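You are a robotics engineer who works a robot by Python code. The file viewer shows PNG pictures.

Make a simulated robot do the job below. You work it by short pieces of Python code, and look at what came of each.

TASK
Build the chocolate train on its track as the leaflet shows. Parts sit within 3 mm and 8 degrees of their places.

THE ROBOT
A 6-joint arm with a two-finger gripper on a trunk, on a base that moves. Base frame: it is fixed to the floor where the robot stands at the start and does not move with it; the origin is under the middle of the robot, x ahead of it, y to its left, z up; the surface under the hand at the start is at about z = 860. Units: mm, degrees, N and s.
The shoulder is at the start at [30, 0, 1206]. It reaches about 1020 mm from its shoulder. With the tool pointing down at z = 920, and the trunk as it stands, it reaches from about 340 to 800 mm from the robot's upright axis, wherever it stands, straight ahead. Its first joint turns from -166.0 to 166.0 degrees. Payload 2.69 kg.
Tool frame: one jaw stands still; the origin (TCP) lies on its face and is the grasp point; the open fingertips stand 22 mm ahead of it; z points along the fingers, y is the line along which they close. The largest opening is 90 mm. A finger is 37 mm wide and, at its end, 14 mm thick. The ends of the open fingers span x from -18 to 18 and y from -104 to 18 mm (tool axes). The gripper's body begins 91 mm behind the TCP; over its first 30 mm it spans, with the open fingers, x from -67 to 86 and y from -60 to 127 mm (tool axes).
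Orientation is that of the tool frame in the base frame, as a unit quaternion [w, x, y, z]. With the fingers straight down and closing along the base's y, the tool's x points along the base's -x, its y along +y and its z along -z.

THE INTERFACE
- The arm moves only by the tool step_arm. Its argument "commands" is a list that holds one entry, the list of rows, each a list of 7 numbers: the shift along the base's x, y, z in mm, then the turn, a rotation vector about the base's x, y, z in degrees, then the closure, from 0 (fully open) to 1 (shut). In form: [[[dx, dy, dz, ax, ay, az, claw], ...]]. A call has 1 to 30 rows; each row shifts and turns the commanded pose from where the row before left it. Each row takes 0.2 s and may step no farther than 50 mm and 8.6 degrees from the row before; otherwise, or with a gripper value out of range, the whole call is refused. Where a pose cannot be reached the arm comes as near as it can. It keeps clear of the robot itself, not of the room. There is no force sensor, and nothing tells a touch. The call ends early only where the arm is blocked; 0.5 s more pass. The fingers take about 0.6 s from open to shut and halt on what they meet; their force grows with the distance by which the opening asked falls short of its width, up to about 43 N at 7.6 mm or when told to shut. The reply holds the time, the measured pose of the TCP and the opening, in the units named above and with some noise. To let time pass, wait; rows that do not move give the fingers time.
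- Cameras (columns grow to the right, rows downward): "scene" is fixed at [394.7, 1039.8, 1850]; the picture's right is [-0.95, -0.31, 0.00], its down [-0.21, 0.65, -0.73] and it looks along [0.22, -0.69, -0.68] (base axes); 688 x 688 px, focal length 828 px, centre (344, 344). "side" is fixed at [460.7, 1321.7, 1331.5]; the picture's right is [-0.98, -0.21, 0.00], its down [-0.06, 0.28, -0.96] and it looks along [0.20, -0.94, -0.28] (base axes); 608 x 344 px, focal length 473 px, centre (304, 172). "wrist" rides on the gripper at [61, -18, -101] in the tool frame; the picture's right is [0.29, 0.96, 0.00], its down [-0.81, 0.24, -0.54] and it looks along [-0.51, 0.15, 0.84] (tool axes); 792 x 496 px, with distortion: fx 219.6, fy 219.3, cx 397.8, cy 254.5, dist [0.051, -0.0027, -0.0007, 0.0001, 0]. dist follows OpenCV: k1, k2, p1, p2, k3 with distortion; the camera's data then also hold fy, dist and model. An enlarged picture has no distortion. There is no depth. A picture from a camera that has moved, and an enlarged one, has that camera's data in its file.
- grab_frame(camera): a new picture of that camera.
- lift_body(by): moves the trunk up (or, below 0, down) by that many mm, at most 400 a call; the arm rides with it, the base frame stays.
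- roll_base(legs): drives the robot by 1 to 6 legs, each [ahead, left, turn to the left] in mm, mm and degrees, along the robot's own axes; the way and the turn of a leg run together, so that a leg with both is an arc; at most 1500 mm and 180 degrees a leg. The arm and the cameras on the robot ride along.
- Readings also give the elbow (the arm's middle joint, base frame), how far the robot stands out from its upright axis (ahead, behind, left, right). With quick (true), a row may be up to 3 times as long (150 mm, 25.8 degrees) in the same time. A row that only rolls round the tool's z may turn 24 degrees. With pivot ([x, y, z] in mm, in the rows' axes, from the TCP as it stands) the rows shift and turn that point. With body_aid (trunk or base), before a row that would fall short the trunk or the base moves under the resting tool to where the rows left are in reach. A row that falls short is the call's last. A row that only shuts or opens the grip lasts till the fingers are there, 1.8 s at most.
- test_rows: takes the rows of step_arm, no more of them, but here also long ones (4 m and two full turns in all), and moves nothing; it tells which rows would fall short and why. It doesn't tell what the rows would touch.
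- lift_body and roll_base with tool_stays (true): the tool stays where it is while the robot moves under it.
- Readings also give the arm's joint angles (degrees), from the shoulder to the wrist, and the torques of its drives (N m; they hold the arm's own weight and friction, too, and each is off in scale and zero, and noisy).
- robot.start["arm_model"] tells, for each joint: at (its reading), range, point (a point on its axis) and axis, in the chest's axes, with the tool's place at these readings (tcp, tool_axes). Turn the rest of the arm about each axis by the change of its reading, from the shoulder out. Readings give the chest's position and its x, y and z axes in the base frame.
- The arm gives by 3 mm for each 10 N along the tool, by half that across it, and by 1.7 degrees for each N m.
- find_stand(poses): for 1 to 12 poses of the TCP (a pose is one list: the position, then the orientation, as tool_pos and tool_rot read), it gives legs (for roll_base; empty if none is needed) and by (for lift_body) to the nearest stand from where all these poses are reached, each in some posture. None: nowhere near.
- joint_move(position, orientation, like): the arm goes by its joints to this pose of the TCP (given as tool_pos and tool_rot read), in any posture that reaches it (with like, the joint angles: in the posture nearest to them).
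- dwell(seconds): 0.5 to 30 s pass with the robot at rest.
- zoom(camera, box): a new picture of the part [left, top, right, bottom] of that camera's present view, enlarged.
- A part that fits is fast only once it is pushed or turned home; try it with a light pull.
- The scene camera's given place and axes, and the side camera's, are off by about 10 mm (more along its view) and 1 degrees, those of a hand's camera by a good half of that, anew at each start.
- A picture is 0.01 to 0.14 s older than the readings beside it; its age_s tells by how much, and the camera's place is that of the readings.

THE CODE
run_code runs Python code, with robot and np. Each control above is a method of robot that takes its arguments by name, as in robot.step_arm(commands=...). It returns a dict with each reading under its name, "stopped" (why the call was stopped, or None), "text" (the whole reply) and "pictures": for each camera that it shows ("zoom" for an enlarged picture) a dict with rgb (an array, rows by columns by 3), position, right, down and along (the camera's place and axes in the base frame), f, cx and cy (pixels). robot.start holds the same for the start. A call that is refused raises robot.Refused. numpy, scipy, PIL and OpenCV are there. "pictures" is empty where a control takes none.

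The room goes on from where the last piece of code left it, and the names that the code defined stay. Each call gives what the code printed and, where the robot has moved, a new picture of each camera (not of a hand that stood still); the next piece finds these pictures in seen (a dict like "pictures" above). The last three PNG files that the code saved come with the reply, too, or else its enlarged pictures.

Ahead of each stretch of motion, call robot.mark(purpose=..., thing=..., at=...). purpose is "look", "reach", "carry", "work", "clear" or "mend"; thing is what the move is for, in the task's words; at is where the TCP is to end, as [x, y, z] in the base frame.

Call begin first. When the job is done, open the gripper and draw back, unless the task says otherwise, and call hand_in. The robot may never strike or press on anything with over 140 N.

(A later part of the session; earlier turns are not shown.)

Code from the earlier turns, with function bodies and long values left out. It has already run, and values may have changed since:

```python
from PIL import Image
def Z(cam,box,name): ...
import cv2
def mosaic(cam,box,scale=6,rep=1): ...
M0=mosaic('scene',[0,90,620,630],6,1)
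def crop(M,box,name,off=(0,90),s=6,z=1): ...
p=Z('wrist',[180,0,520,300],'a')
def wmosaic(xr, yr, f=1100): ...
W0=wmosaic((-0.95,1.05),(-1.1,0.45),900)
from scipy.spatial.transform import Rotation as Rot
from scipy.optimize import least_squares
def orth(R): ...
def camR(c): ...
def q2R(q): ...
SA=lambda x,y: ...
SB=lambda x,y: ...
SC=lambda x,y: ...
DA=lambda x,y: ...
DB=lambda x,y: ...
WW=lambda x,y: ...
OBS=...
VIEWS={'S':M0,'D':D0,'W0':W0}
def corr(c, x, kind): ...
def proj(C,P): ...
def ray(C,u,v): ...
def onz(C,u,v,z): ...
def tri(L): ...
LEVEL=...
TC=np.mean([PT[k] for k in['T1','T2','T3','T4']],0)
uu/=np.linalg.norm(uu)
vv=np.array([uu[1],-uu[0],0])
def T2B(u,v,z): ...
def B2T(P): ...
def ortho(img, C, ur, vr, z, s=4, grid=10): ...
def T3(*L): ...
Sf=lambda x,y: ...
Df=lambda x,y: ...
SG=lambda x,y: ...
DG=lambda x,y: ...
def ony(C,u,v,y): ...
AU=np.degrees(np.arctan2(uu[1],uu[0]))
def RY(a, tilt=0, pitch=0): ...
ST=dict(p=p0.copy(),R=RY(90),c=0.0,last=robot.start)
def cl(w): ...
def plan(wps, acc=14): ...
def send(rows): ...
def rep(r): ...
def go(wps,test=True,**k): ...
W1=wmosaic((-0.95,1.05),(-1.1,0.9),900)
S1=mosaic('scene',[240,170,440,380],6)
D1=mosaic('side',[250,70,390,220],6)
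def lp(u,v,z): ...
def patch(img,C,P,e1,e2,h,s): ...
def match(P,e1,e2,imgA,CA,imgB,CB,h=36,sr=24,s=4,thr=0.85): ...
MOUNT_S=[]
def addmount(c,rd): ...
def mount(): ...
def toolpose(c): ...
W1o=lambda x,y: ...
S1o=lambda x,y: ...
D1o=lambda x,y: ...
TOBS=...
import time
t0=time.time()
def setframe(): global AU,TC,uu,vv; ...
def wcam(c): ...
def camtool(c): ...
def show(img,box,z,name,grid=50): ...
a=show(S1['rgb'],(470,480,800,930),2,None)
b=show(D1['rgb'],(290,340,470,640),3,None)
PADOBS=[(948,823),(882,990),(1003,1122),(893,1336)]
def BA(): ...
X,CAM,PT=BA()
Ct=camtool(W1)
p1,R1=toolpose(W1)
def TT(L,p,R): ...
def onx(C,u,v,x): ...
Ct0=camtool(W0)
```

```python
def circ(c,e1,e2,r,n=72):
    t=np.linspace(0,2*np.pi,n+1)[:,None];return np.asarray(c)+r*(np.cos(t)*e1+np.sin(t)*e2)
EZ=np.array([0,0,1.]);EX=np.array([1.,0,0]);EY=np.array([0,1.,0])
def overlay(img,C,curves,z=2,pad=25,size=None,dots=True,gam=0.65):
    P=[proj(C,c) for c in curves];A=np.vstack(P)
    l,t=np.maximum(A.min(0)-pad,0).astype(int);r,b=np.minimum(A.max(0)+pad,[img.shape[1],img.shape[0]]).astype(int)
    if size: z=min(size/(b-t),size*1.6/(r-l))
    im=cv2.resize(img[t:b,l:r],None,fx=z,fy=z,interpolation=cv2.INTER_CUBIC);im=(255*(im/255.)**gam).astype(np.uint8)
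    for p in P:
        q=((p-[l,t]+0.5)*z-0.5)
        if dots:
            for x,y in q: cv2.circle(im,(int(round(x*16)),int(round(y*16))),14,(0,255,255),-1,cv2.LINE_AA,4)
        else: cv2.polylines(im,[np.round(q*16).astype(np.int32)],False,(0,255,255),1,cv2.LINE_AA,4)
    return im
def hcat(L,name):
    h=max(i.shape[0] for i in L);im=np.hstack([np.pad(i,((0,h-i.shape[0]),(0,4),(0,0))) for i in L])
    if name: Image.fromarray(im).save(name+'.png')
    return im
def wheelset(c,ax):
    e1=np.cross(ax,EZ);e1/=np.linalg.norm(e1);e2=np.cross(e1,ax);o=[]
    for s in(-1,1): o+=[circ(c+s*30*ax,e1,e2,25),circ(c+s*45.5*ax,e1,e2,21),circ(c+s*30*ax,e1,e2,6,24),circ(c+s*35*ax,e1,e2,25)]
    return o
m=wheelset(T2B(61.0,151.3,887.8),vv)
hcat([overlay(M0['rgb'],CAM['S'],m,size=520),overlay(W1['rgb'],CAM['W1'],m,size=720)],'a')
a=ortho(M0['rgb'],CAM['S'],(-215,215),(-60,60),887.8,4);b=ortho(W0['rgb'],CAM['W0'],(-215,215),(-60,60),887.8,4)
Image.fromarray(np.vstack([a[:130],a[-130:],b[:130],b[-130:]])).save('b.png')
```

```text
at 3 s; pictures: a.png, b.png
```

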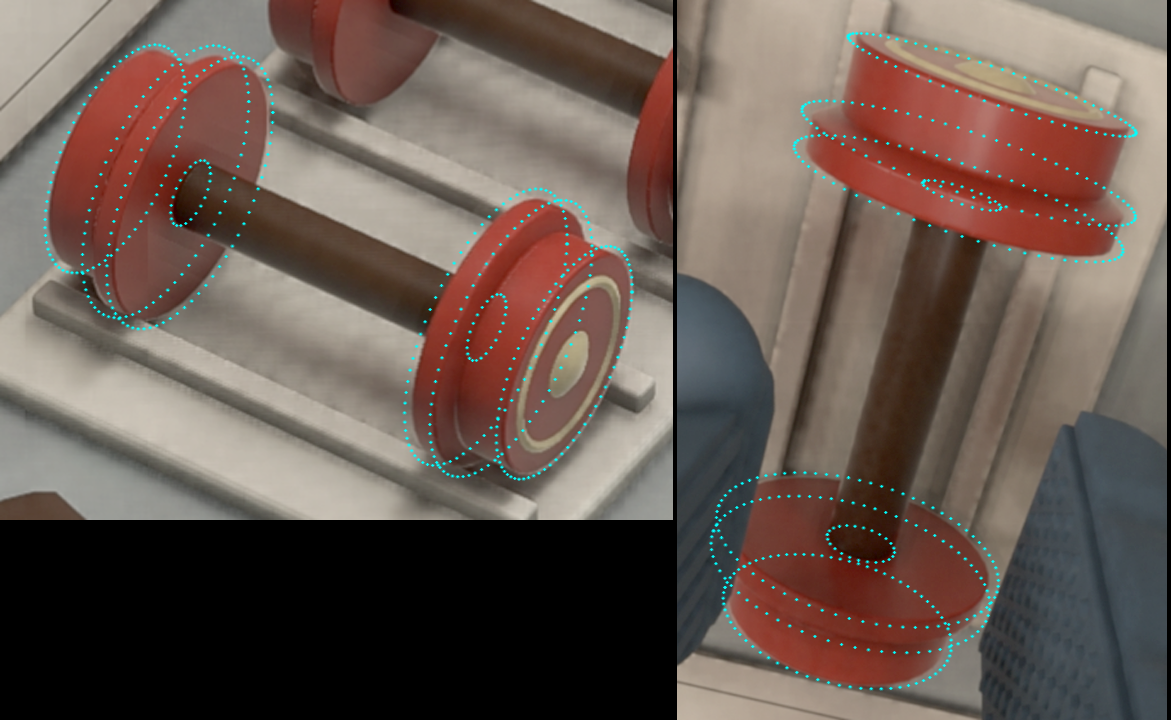

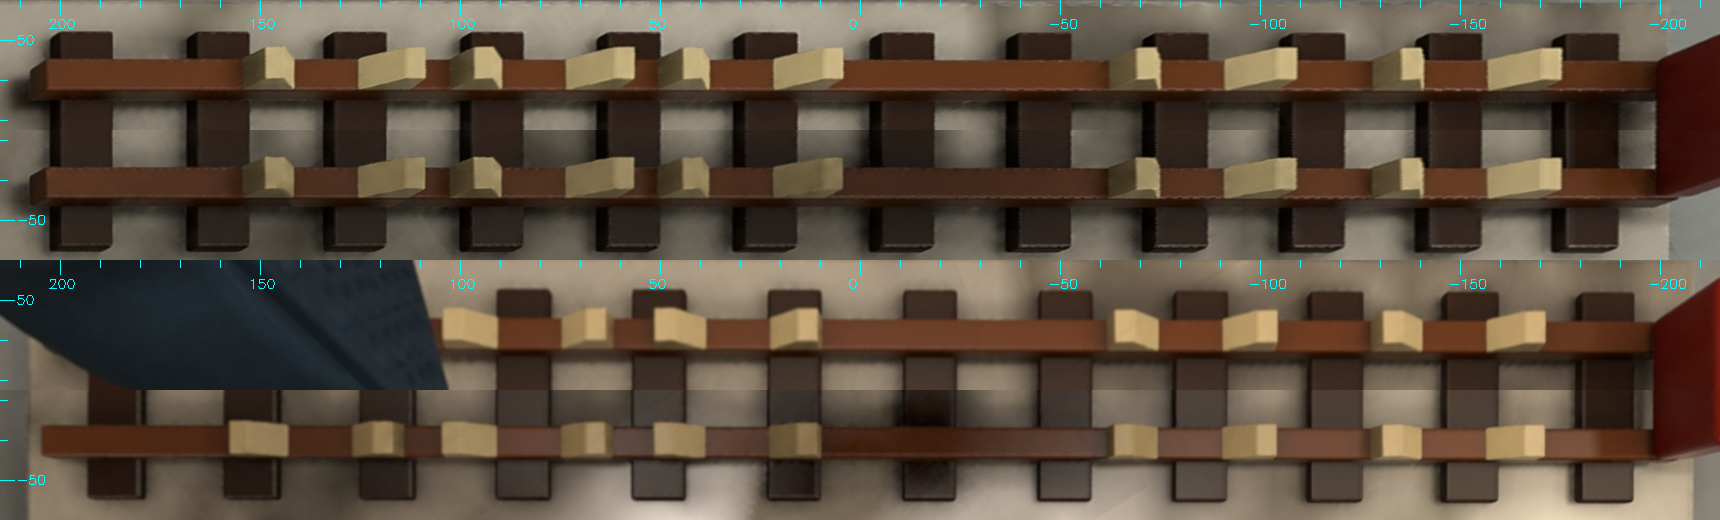

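```python
def wristnow(): return robot.grab_frame(camera='wrist')['pictures']['wrist']
def actual(): return toolpose(wristnow())
def sync():
    p,R=actual();print('sync',B2T(p),'dp',p-ST['p'],'dR',np.degrees(Rot.from_matrix(R@ST['R'].T).as_rotvec()));ST['p']=p;ST['R']=R
_send=send
def send(rows):
    r=_send(rows);addmount(r['pictures']['wrist'],r);return r
def go(wps,test=False,hold=0,**k):
    rows=plan(wps,**k);rows+=[[0,0,0,0,0,0,rows[-1][6]]]*hold
    if test:
        t=robot.test_rows(commands=[rows[:30]])
        if 'every row is in reach' not in t['text']: print(t['text']); raise RuntimeError('reach')
    return send(rows)
sync()
robot.mark(purpose='reach',thing='wheelset 1',at=T2B(67.2,151,893.5).tolist())
r=go([dict(p=T2B(70.5,151,940),R=RY(AU),r=10),dict(p=T2B(70.5,151,893.5),v=20,r=2),dict(p=T2B(67.2,151,893.5),c=cl(18),v=4)])
r=send([[0,0,0,0,0,0,cl(6)]]*2)
p,R=actual();print(B2T(p))
W2=wmosaic((-0.7,0.7),(-0.9,0.6),900)
S2=mosaic('scene',[290,270,390,370],6);D2=mosaic('side',[280,140,350,210],6)
hcat([cv2.resize(W2['rgb'],None,fx=0.6,fy=0.6,interpolation=cv2.INTER_AREA),S2['rgb'],D2['rgb']],'a')
```

```text
sync [ 75.42 145.04 967.07] dp [-0.73 -0.36  2.07] dR [ 0.09 -0.11 -0.16]
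t 4.7 tcp [719.3  44.8 892.9] uvz [ 66.89 150.72 892.9 ] err [-0.35 -0.22 -0.6 ] rot err [0.16 0.33 0.14] grip 17.7 tq [2.39, -32.86, 0.39, -9.26, 0.06, 0.15, -0.22]
Traceback (most recent call last):
  File "code16", line 17, in <module>
    r=go([dict(p=T2B(70.5,151,940),R=RY(AU),r=10),dict(p=T2B(70.5,151,893.5),v=20,r=2),dict(p=T2B(67.2,151,893.5),c=cl(18),v=4)])
  File "code16", line 14, in go
    return send(rows)
  File "code16", line 8, in send
    r=_send(rows);addmount(r['pictures']['wrist'],r);return r
                           ~~~~~~~~~~~~~^^^^^^^^^
KeyError: 'wrist'
at 5 s; pictures: scene, wrist, side
```

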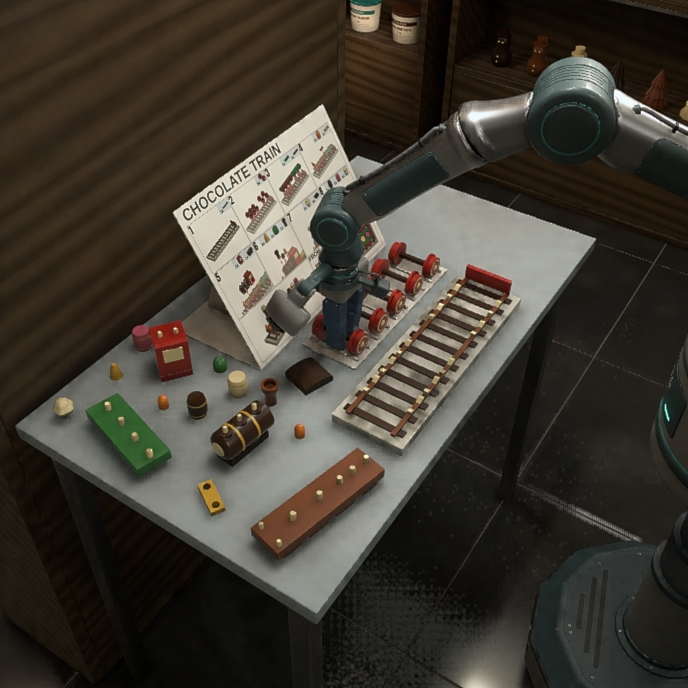

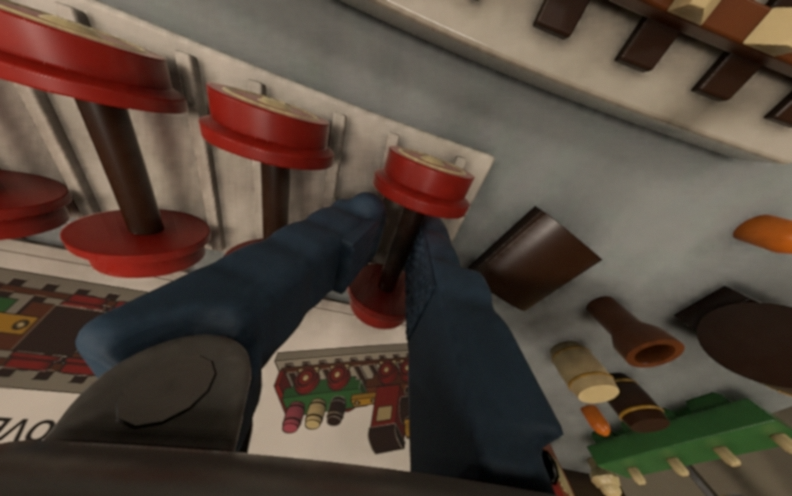

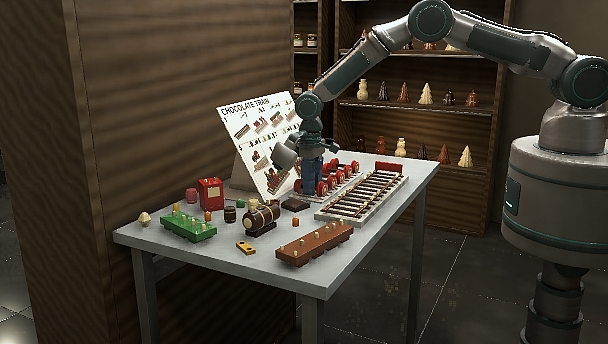

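```python
def send(rows):
    r=_send(rows);addmount(wristnow(),r);return r
p,R=actual();print('before',B2T(p),np.degrees(Rot.from_matrix(R@RY(AU).T).as_rotvec()))
r=send([[0,0,0,0,0,0,cl(6)]]*2)
p,R=actual();print('after',B2T(p),np.degrees(Rot.from_matrix(R@RY(AU).T).as_rotvec()))
W2=wmosaic((-0.95,1.05),(-1.1,0.9),900)
S2=mosaic('scene',[290,270,390,370],6);D2=mosaic('side',[280,140,350,210],6)
m=wheelset(T2B(61.0,151.0,887.5),vv)
hcat([overlay(W2['rgb'],wcam(W2),m,size=800,pad=150),S2['rgb'],D2['rgb']],'a')
```

```text
before [ 66.75 150.42 892.89] [0.05 0.33 0.08]
t 5.7 tcp [719.5  44.5 892.9] uvz [ 66.66 150.99 892.9 ] err [-0.15 -0.52 -0.6 ] rot err [-0.08  0.24  0.14] grip 10.6 tq [1.98, -32.81, 0.24, -9.59, 0.11, 0.04, -0.24]
after [ 66.8  151.26 892.79] [-0.12  0.39  0.16]
at 6 s; pictures: scene, wrist, side, a.png
```

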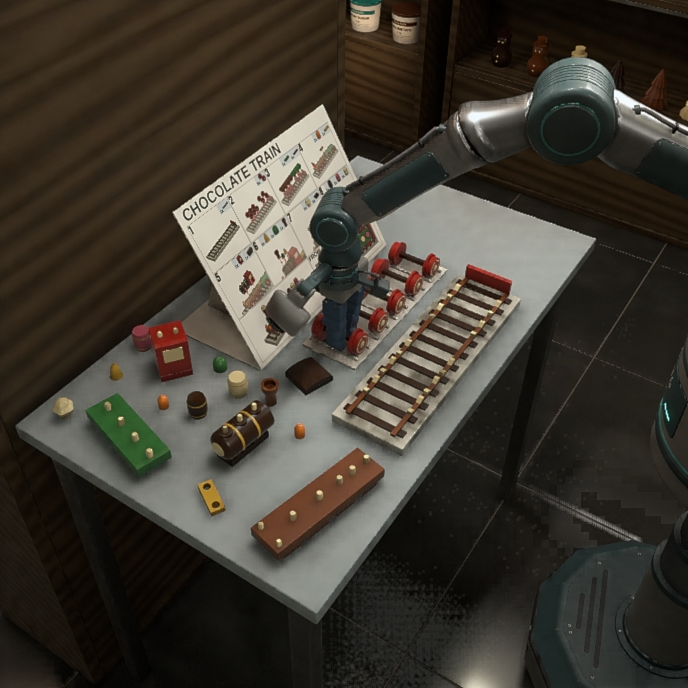

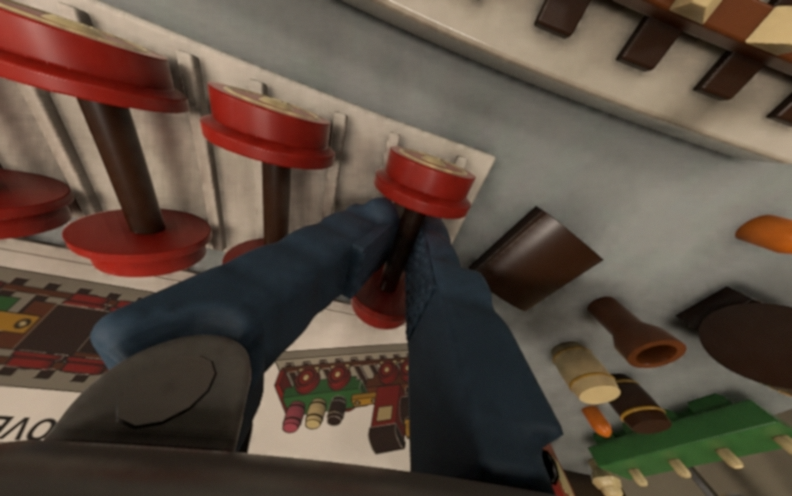

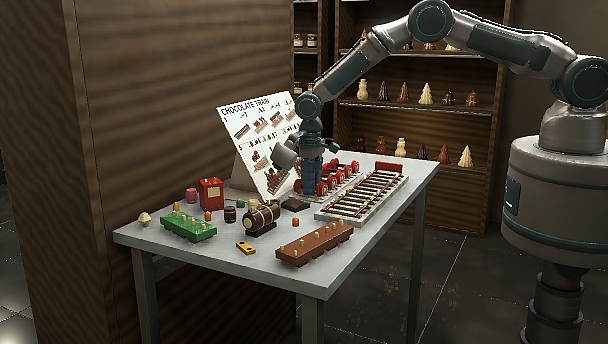

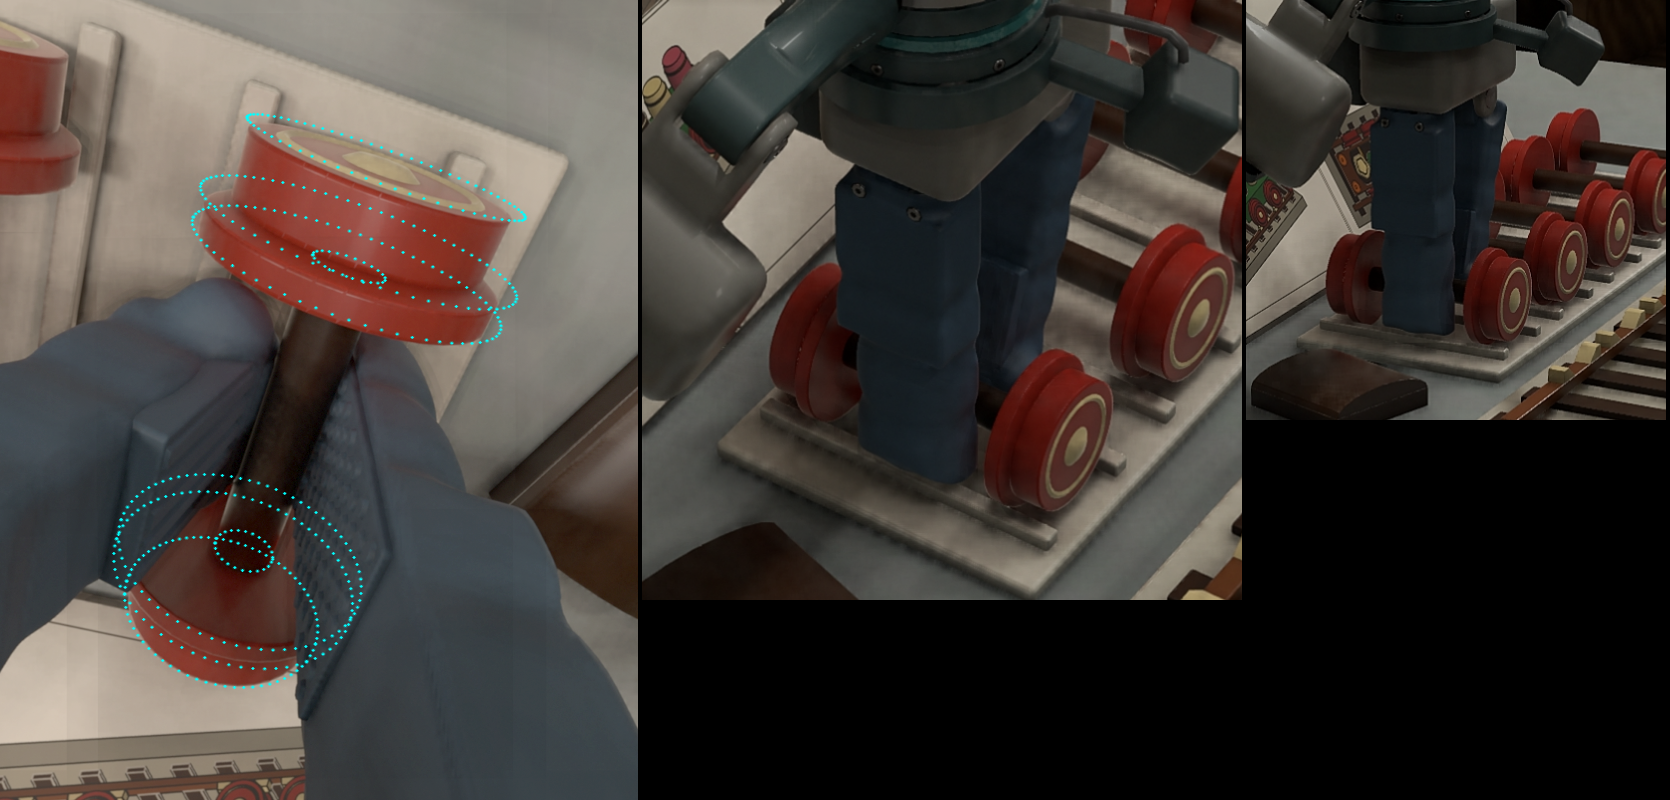

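```python
def actual():
    p,R=toolpose(wristnow());r=ST['last']
    return (p+np.array(r['tool_pos']))/2,orth(R+q2R(r['tool_rot']))
def wcam_at(c,p,R):
    # wrist camera model of picture c for tool pose p,R
    mp,mR=mount();d=dict(c);Rc=mR@R.T;d.update(position=p+R@mp,right=Rc[0],down=Rc[1],along=Rc[2]);return corr(d,X[12:18],0)
def around(cam,Ps,pad=12):
    q=proj(CAM['S' if cam=='scene' else 'D'],np.array(Ps))/6+([0,90] if cam=='scene' else [100,0])
    W,H=(688,688) if cam=='scene' else (608,344)
    box=[max(0,int(q[:,0].min()-pad)),max(0,int(q[:,1].min()-pad)),min(W,int(q[:,0].max()+pad)),min(H,int(q[:,1].max()+pad))]
    M=mosaic(cam,box,6);return M['rgb'],corr(M,X[:6] if cam=='scene' else X[6:12],0)
def wheelset(c,ax):
    e1=np.cross(ax,EZ);e1/=np.linalg.norm(e1);e2=np.cross(e1,ax);o=[]
    for s in(-1,1): o+=[circ(c+s*30*ax,e1,e2,23.7,48),circ(c+s*45.3*ax,e1,e2,20.3,48),circ(c+s*35*ax,e1,e2,23.7,48)]
    return o
def look3(m,name='a',wr=((-0.8,0.8),(-1.1,0.7)),size=560,wpad=60,pad=30):
    A=np.vstack(m);p,R=actual()
    Wv=wmosaic(*wr,900);Cw=wcam_at(Wv,p,R);S,CS=around('scene',A);D,CD=around('side',A)
    global LK;LK=dict(W=(Wv['rgb'],Cw),S=(S,CS),D=(D,CD),Wv=Wv,pose=(p,R))
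    hcat([overlay(Wv['rgb'],Cw,m,size=size,pad=wpad),overlay(S,CS,m,size=size*0.8,pad=pad),overlay(D,CD,m,size=size*0.6,pad=pad)],name)
SLOT=[134.0,82.0,30.0,-82.7,-148.6];SV=[0.35,0.3,0.25,0.1,0.0]
robot.mark(purpose='carry',thing='wheelset 1',at=T2B(SLOT[0]+6.2,0.35,914).tolist())
r=go([dict(p=T2B(67.2,151,955),r=25),dict(p=T2B(SLOT[0]+6.2,0.35,955),r=22),dict(p=T2B(SLOT[0]+6.2,0.35,925),v=20)])
p,R=actual();print(B2T(p))
look3(wheelset(T2B(SLOT[0],0.35,887.5+B2T(p)[2]-892.8),vv))
```

```text
t 8.1 tcp [594.  155.2 923.1] uvz [140.56   0.85 923.1 ] err [ 0.58  0.22 -1.9 ] rot err [-0.08  0.24  0.14] grip 10.6 tq [2.08, -30.11, 0.82, -8.27, 0.19, 0.15, -0.22]
[140.66   0.54 923.94]
at 8 s; pictures: scene, wrist, side, a.png
```

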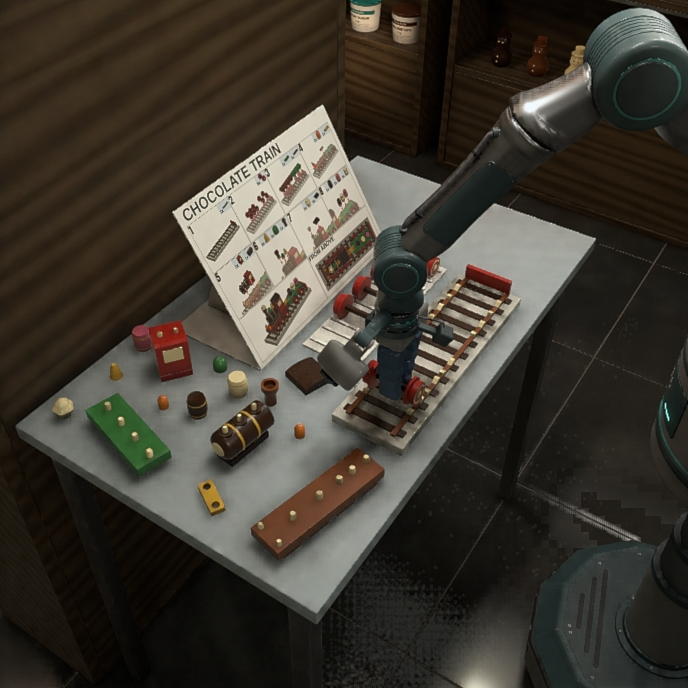

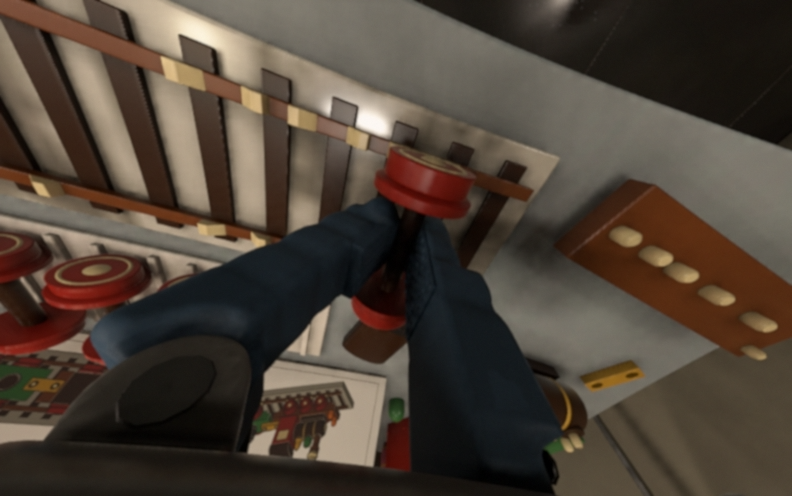

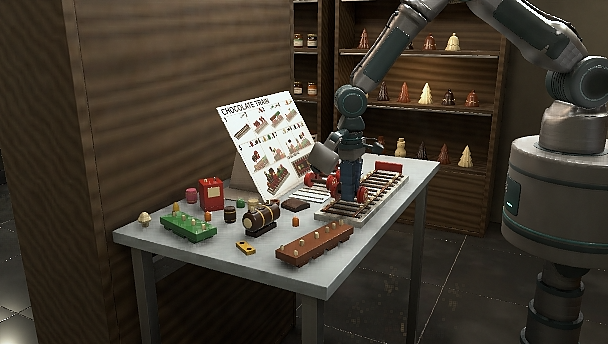

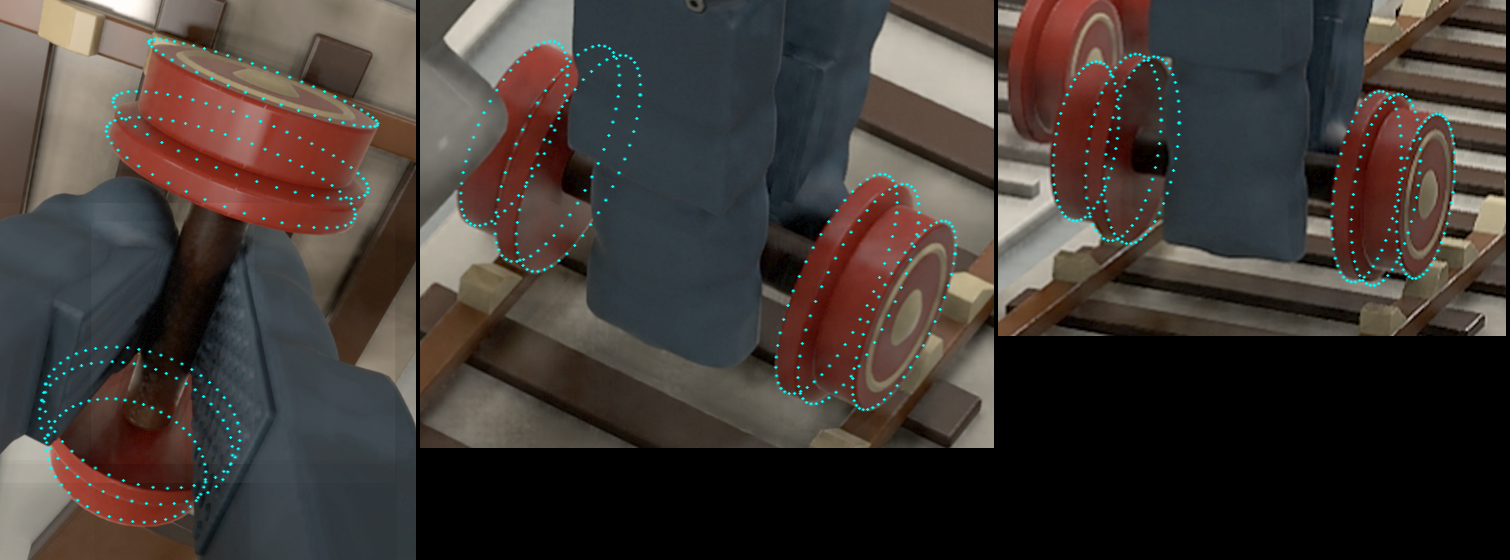

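```python
WV=[(W2,None)];WV.append((LK['Wv'],LK['pose']))
robot.mark(purpose='carry',thing='wheelset 1',at=T2B(139.7,0.2,913.8).tolist())
r=go([dict(p=T2B(139.7,0.2,913.8),v=6)])
print('seated',B2T(actual()[0]))
HU=[61.0,-5.95,-66.8,-131.1,-194.2];HV=[151.0,151.3,151.0,151.1,151.0]
def release_wheel(i):
    robot.mark(purpose='clear',thing=f'wheelset {i+1}',at=T2B(SLOT[i]+8,0,950).tolist())
    send([[0,0,0,0,0,0,cl(22)]])
def fetch_wheel(i):
    q=B2T(ST['p'])
    robot.mark(purpose='reach',thing=f'wheelset {i+1}',at=T2B(HU[i]+6.2,HV[i],893.5).tolist())
    go([dict(p=T2B(q[0]+2,q[1],q[2]+3),v=6,r=2),dict(p=T2B(q[0]+2,q[1],975),r=20),dict(p=T2B(HU[i]+9.5,HV[i],975),c=cl(28),r=25),dict(p=T2B(HU[i]+9.5,HV[i],893.5),v=25,r=2),dict(p=T2B(HU[i]+6.2,HV[i],893.5),c=cl(18),v=4),dict(c=cl(6))],hold=1)
release_wheel(0);fetch_wheel(1)
print(B2T(actual()[0]))
look3(wheelset(T2B(HU[1],HV[1],887.5),vv))
m=wheelset(T2B(SLOT[0],SV[0],908),vv);S,CS=around('scene',np.vstack(m));D,CD=around('side',np.vstack(m))
hcat([overlay(S,CS,m,size=450),overlay(D,CD,m,size=350)],'b')
```

```text
t 9.1 tcp [592.6 154.9 913.6] uvz [139.91  -0.42 913.6 ] err [-0.55  0.36 -0.2 ] rot err [-0.08  0.24  0.14] grip 10.6 tq [1.91, -28.15, 0.58, -7.81, 0.06, -0.06, -0.16]
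seated [140.45  -0.56 914.16]
t 9.6 tcp [594.7 155.5 912.6] uvz [141.04   1.44 912.6 ] err [ 1.55  0.96 -1.2 ] rot err [-0.17  0.48  0.03] grip 22.5 tq [1.53, -29.93, 0.52, -7.82, 0.13, 0.02, -0.26]
t 12.7 tcp [701.6 -18.9 892.8] uvz [  0.78 150.34 892.8 ] err [-0.78  0.76 -0.7 ] rot err [0.24 0.08 0.14] grip 10.6 tq [3.45, -30.55, 0.58, -8.92, -0.31, -0.11, -0.2]
[  0.88 150.63 892.67]
at 13 s; pictures: scene, wrist, side, a.png, b.png
```

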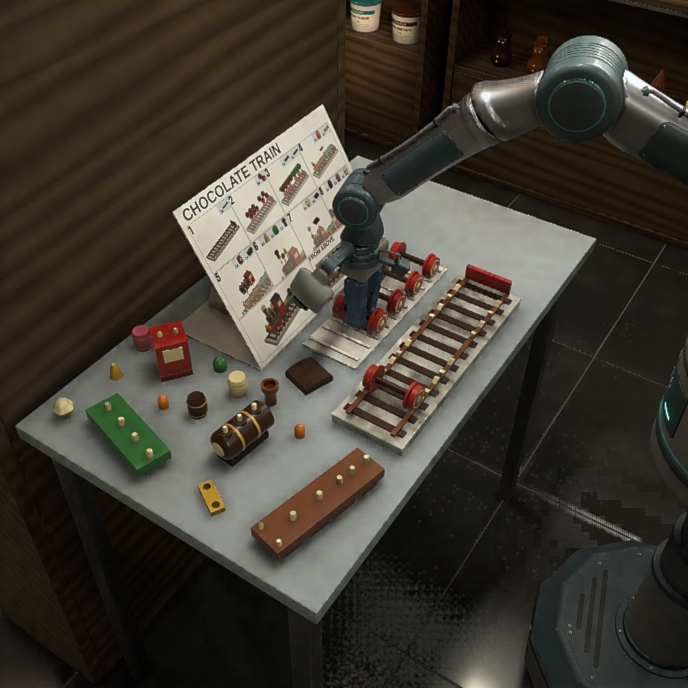

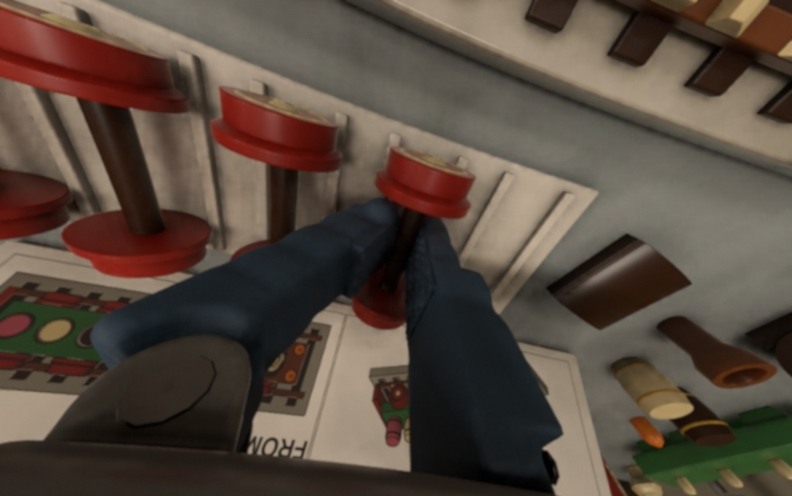

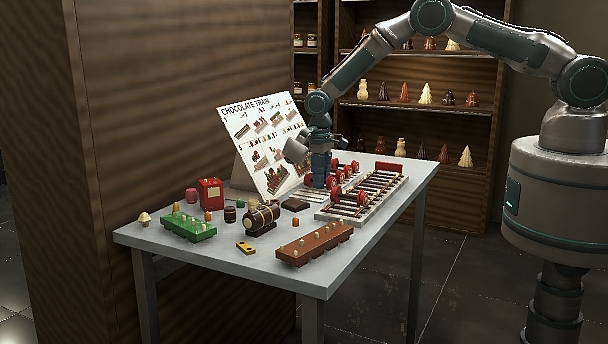

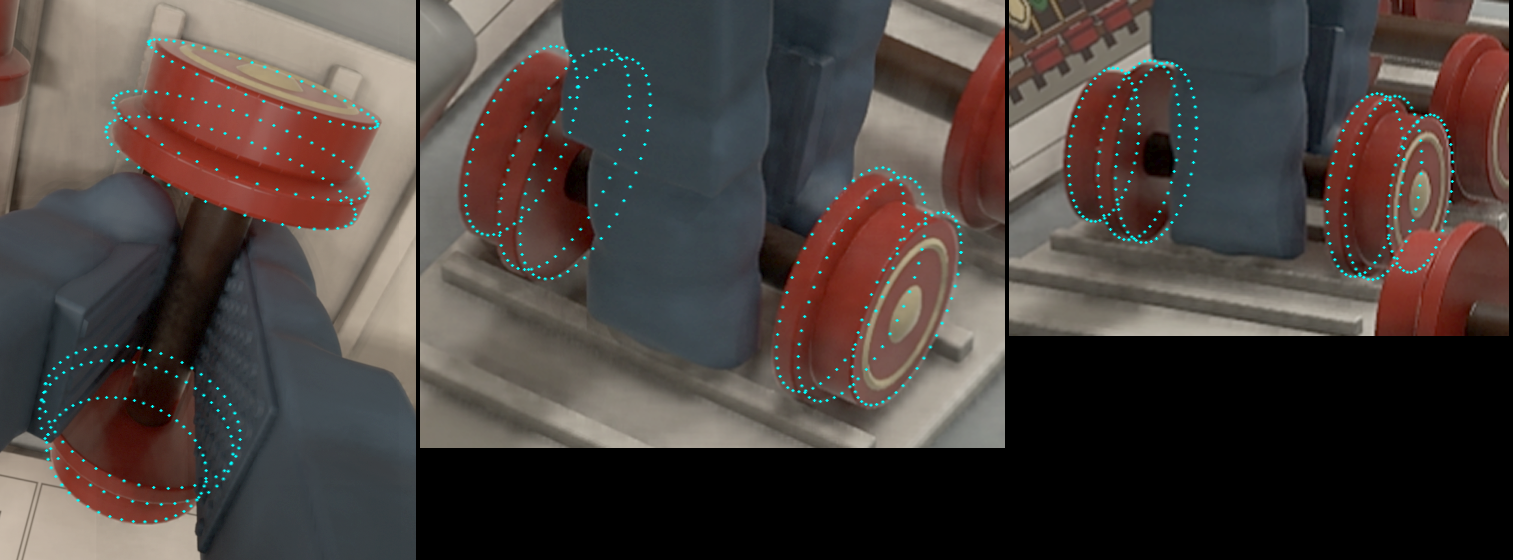

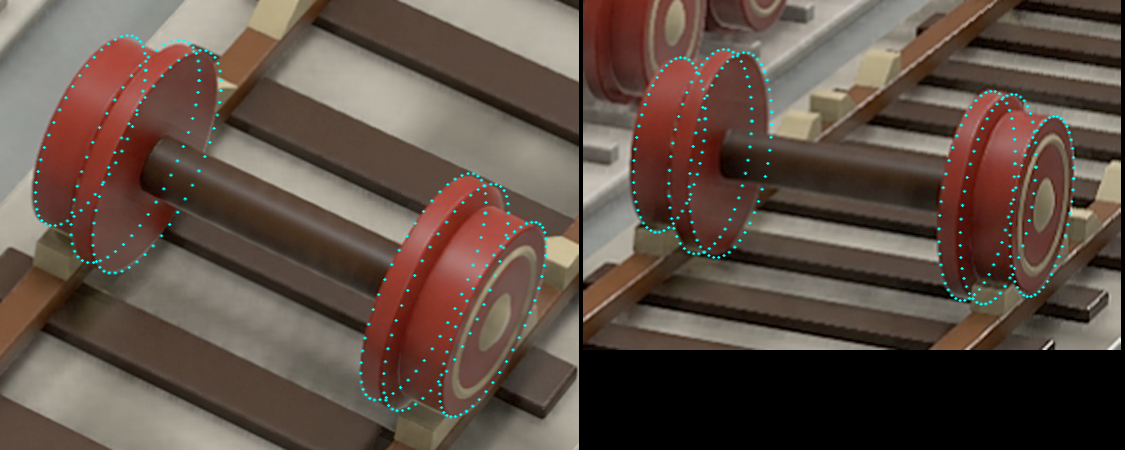

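```python
def place_wheel(i):
    q=B2T(ST['p']);u=SLOT[i]+6.0;v=SV[i]+(q[1]-HV[i])
    robot.mark(purpose='carry',thing=f'wheelset {i+1}',at=T2B(u,v,914).tolist())
    go([dict(p=T2B(q[0],q[1],960),r=25),dict(p=T2B(u,v,962),r=20),dict(p=T2B(u,v,926),v=22,r=0),dict(p=T2B(u,v,914.0),v=7)])
    print('seated',B2T(actual()[0]))
def checkwheels(ids,name):
    m=sum([wheelset(T2B(SLOT[i],SV[i],908),vv) for i in ids],[]);S,CS=around('scene',np.vstack(m));D,CD=around('side',np.vstack(m))
    hcat([overlay(S,CS,m,size=620),overlay(D,CD,m,size=400)],name)
WV.append((LK['Wv'],LK['pose']))
place_wheel(1)
assert abs(B2T(actual()[0])[2]-913.7)<1.6
release_wheel(1);fetch_wheel(2)
look3(wheelset(T2B(HU[2],HV[2],887.5),vv),size=420);checkwheels([0,1],'b')
```

```text
t 15.2 tcp [579.6 106.3 913.9] uvz [ 89.6   -0.22 913.9 ] err [-0.08  1.68 -0.1 ] rot err [-0.34  0.05  0.14] grip 10.6 tq [1.57, -27.54, 0.53, -7.56, 0.14, 0.03, -0.18]
seated [ 89.39  -0.17 913.41]
t 15.8 tcp [579.8 106.6 913.6] uvz [ 89.94  -0.11 913.6 ] err [ 0.12  1.98 -0.4 ] rot err [-0.34  0.05  0.14] grip 22.6 tq [1.61, -28.84, 0.75, -7.1, 0.03, 0.01, -0.14]
t 19.5 tcp [684.6 -78.2 893.8] uvz [-60.9  149.49 893.8 ] err [-1.53  0.1   0.3 ] rot err [-0.18  0.37  0.26] grip 10.6 tq [2.21, -31.93, 0.47, -8.76, 0.11, -0.1, -0.12]
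at 20 s; pictures: scene, wrist, side, a.png, b.png
```

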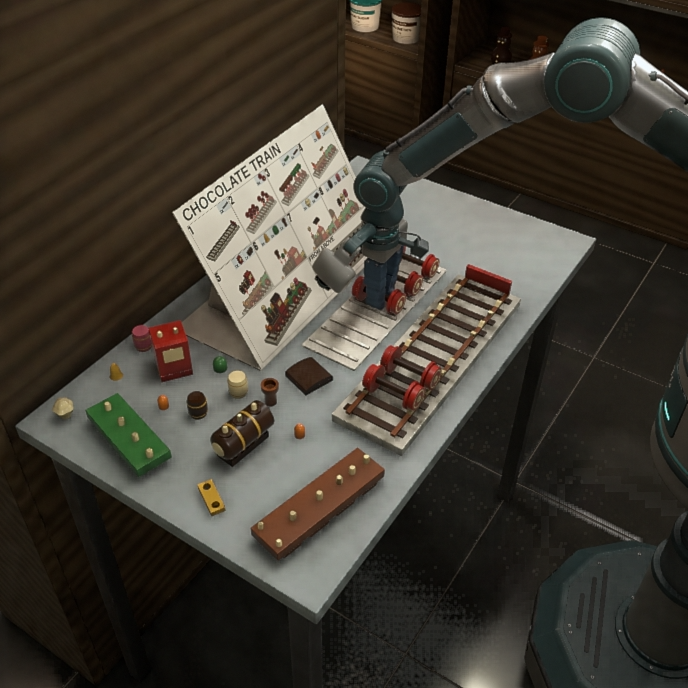

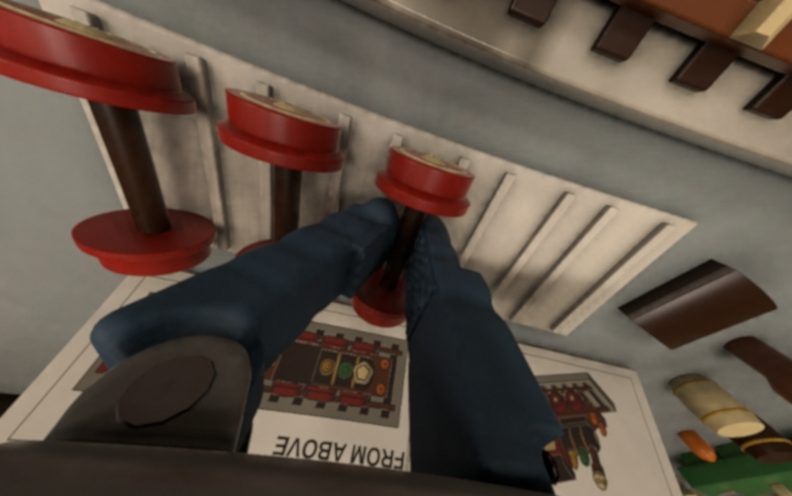

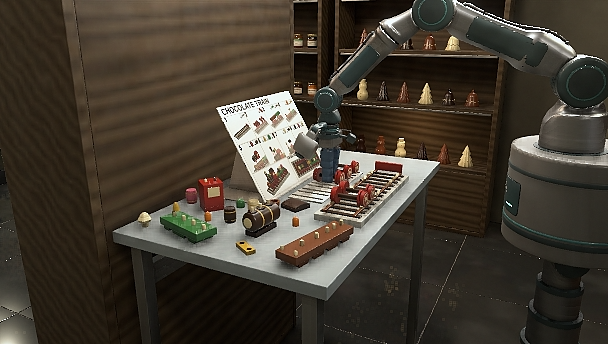

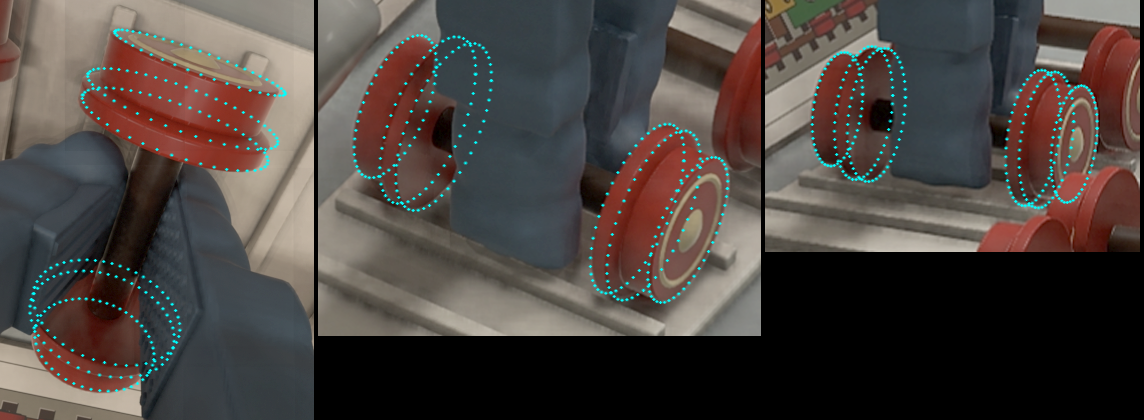

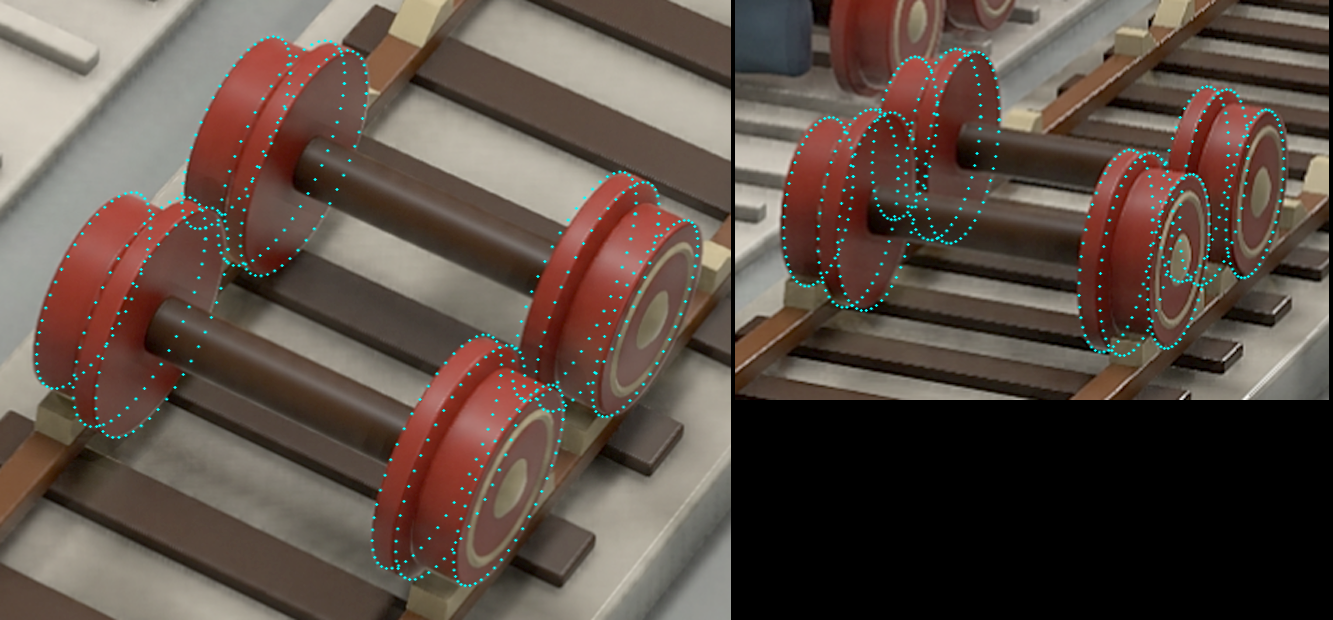

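```python
def place_wheel(i):
    a=B2T(actual()[0]);q=B2T(ST['p']);u=SLOT[i]+6.0;v=SV[i]+(a[1]-HV[i]);z=a[2]+20.5
    robot.mark(purpose='carry',thing=f'wheelset {i+1}',at=T2B(u,v,z).tolist())
    go([dict(p=T2B(q[0],q[1],960),r=25),dict(p=T2B(u-0.7,v,962),r=20),dict(p=T2B(u-0.7,v,z+13),v=22)])
    e=actual()[0]-ST['p'];print('hover err',e)
    go([dict(p=T2B(u,v,z+6)-e,v=7,r=3),dict(p=T2B(u,v,z-0.2)-e,v=6)])
    a=B2T(actual()[0]);print('seated',a,'want',u,v,z);assert abs(a[2]-z)<1.6
WV.append((LK['Wv'],LK['pose']))
place_wheel(2);release_wheel(2);fetch_wheel(3)
look3(wheelset(T2B(HU[3],HV[3],887.5),vv),size=420);WV.append((LK['Wv'],LK['pose']))
assert 9.5<ST['last']['grip_width']<12
place_wheel(3);release_wheel(3);fetch_wheel(4)
look3(wheelset(T2B(HU[4],HV[4],887.5),vv),size=420);WV.append((LK['Wv'],LK['pose']));checkwheels([2,3],'b')
```

```text
t 21.9 tcp [566.3  56.  925.6] uvz [ 37.57   0.14 925.6 ] err [ 0.72  2.16 -2.14] rot err [0.03 0.23 0.14] grip 10.6 tq [1.83, -28.0, 0.81, -7.25, 0.14, 0.04, -0.24]
hover err [-0.15  2.15 -2.48]
t 22.7 tcp [565.2  53.1 915.4] uvz [ 34.48  -0.16 915.4 ] err [-0.72  0.73 -1.63] rot err [0.05 0.34 0.14] grip 10.6 tq [3.16, -27.27, 0.68, -7.65, -0.11, -0.05, -0.24]
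seated [ 34.27   0.52 915.7 ] want 36.0 0.011622858282720472 914.7429219331839
t 23.3 tcp [565.6  53.2 915.2] uvz [ 34.69   0.19 915.2 ] err [-0.32  0.83 -1.83] rot err [-0.07  0.36  0.14] grip 21.7 tq [1.9, -27.08, 0.23, -7.31, 0.06, 0.17, -0.2]
t 26.2 tcp [ 670.9 -140.9  893.7] uvz [-125.    152.72  893.7 ] err [ 1.53 -0.52  0.2 ] rot err [-0.08  0.24  0.14] grip 10.4 tq [1.63, -29.97, 0.73, -8.52, -0.01, -0.12, -0.17]
t 28.7 tcp [539.6 -54.5 927.5] uvz [-76.06   3.35 927.5 ] err [1.76 0.91 0.32] rot err [-0.44  0.17  0.03] grip 10.4 tq [1.29, -26.5, 0.36, -6.56, 0.05, 0.01, -0.16]
hover err [ 1.53  1.32 -0.08]
t 29.5 tcp [536.9 -56.4 916.4] uvz [-78.6    1.25 916.4 ] err [ 0.41 -0.35  2.35] rot err [-0.3   0.39  0.14] grip 10.4 tq [2.04, -24.46, 0.58, -5.81, -0.15, 0.02, -0.18]
seated [-77.98   1.13 915.58] want -76.7 1.8969897582062232 914.1763427348719
t 30.3 tcp [535.9 -55.6 912.9] uvz [-78.09   0.07 912.9 ] err [-0.59  0.45 -1.15] rot err [-0.3   0.39  0.03] grip 21.5 tq [2.7, -26.15, 0.6, -6.86, 0.01, 0.12, -0.24]
t 33.2 tcp [ 654.  -201.2  894.2] uvz [-187.62  152.22  894.2 ] err [1.28 0.04 0.7 ] rot err [-0.11  0.02  0.14] grip 10.4 tq [2.75, -30.18, 0.67, -8.5, 0.05, -0.04, -0.28]
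at 33 s; pictures: scene, wrist, side, a.png, b.png
```

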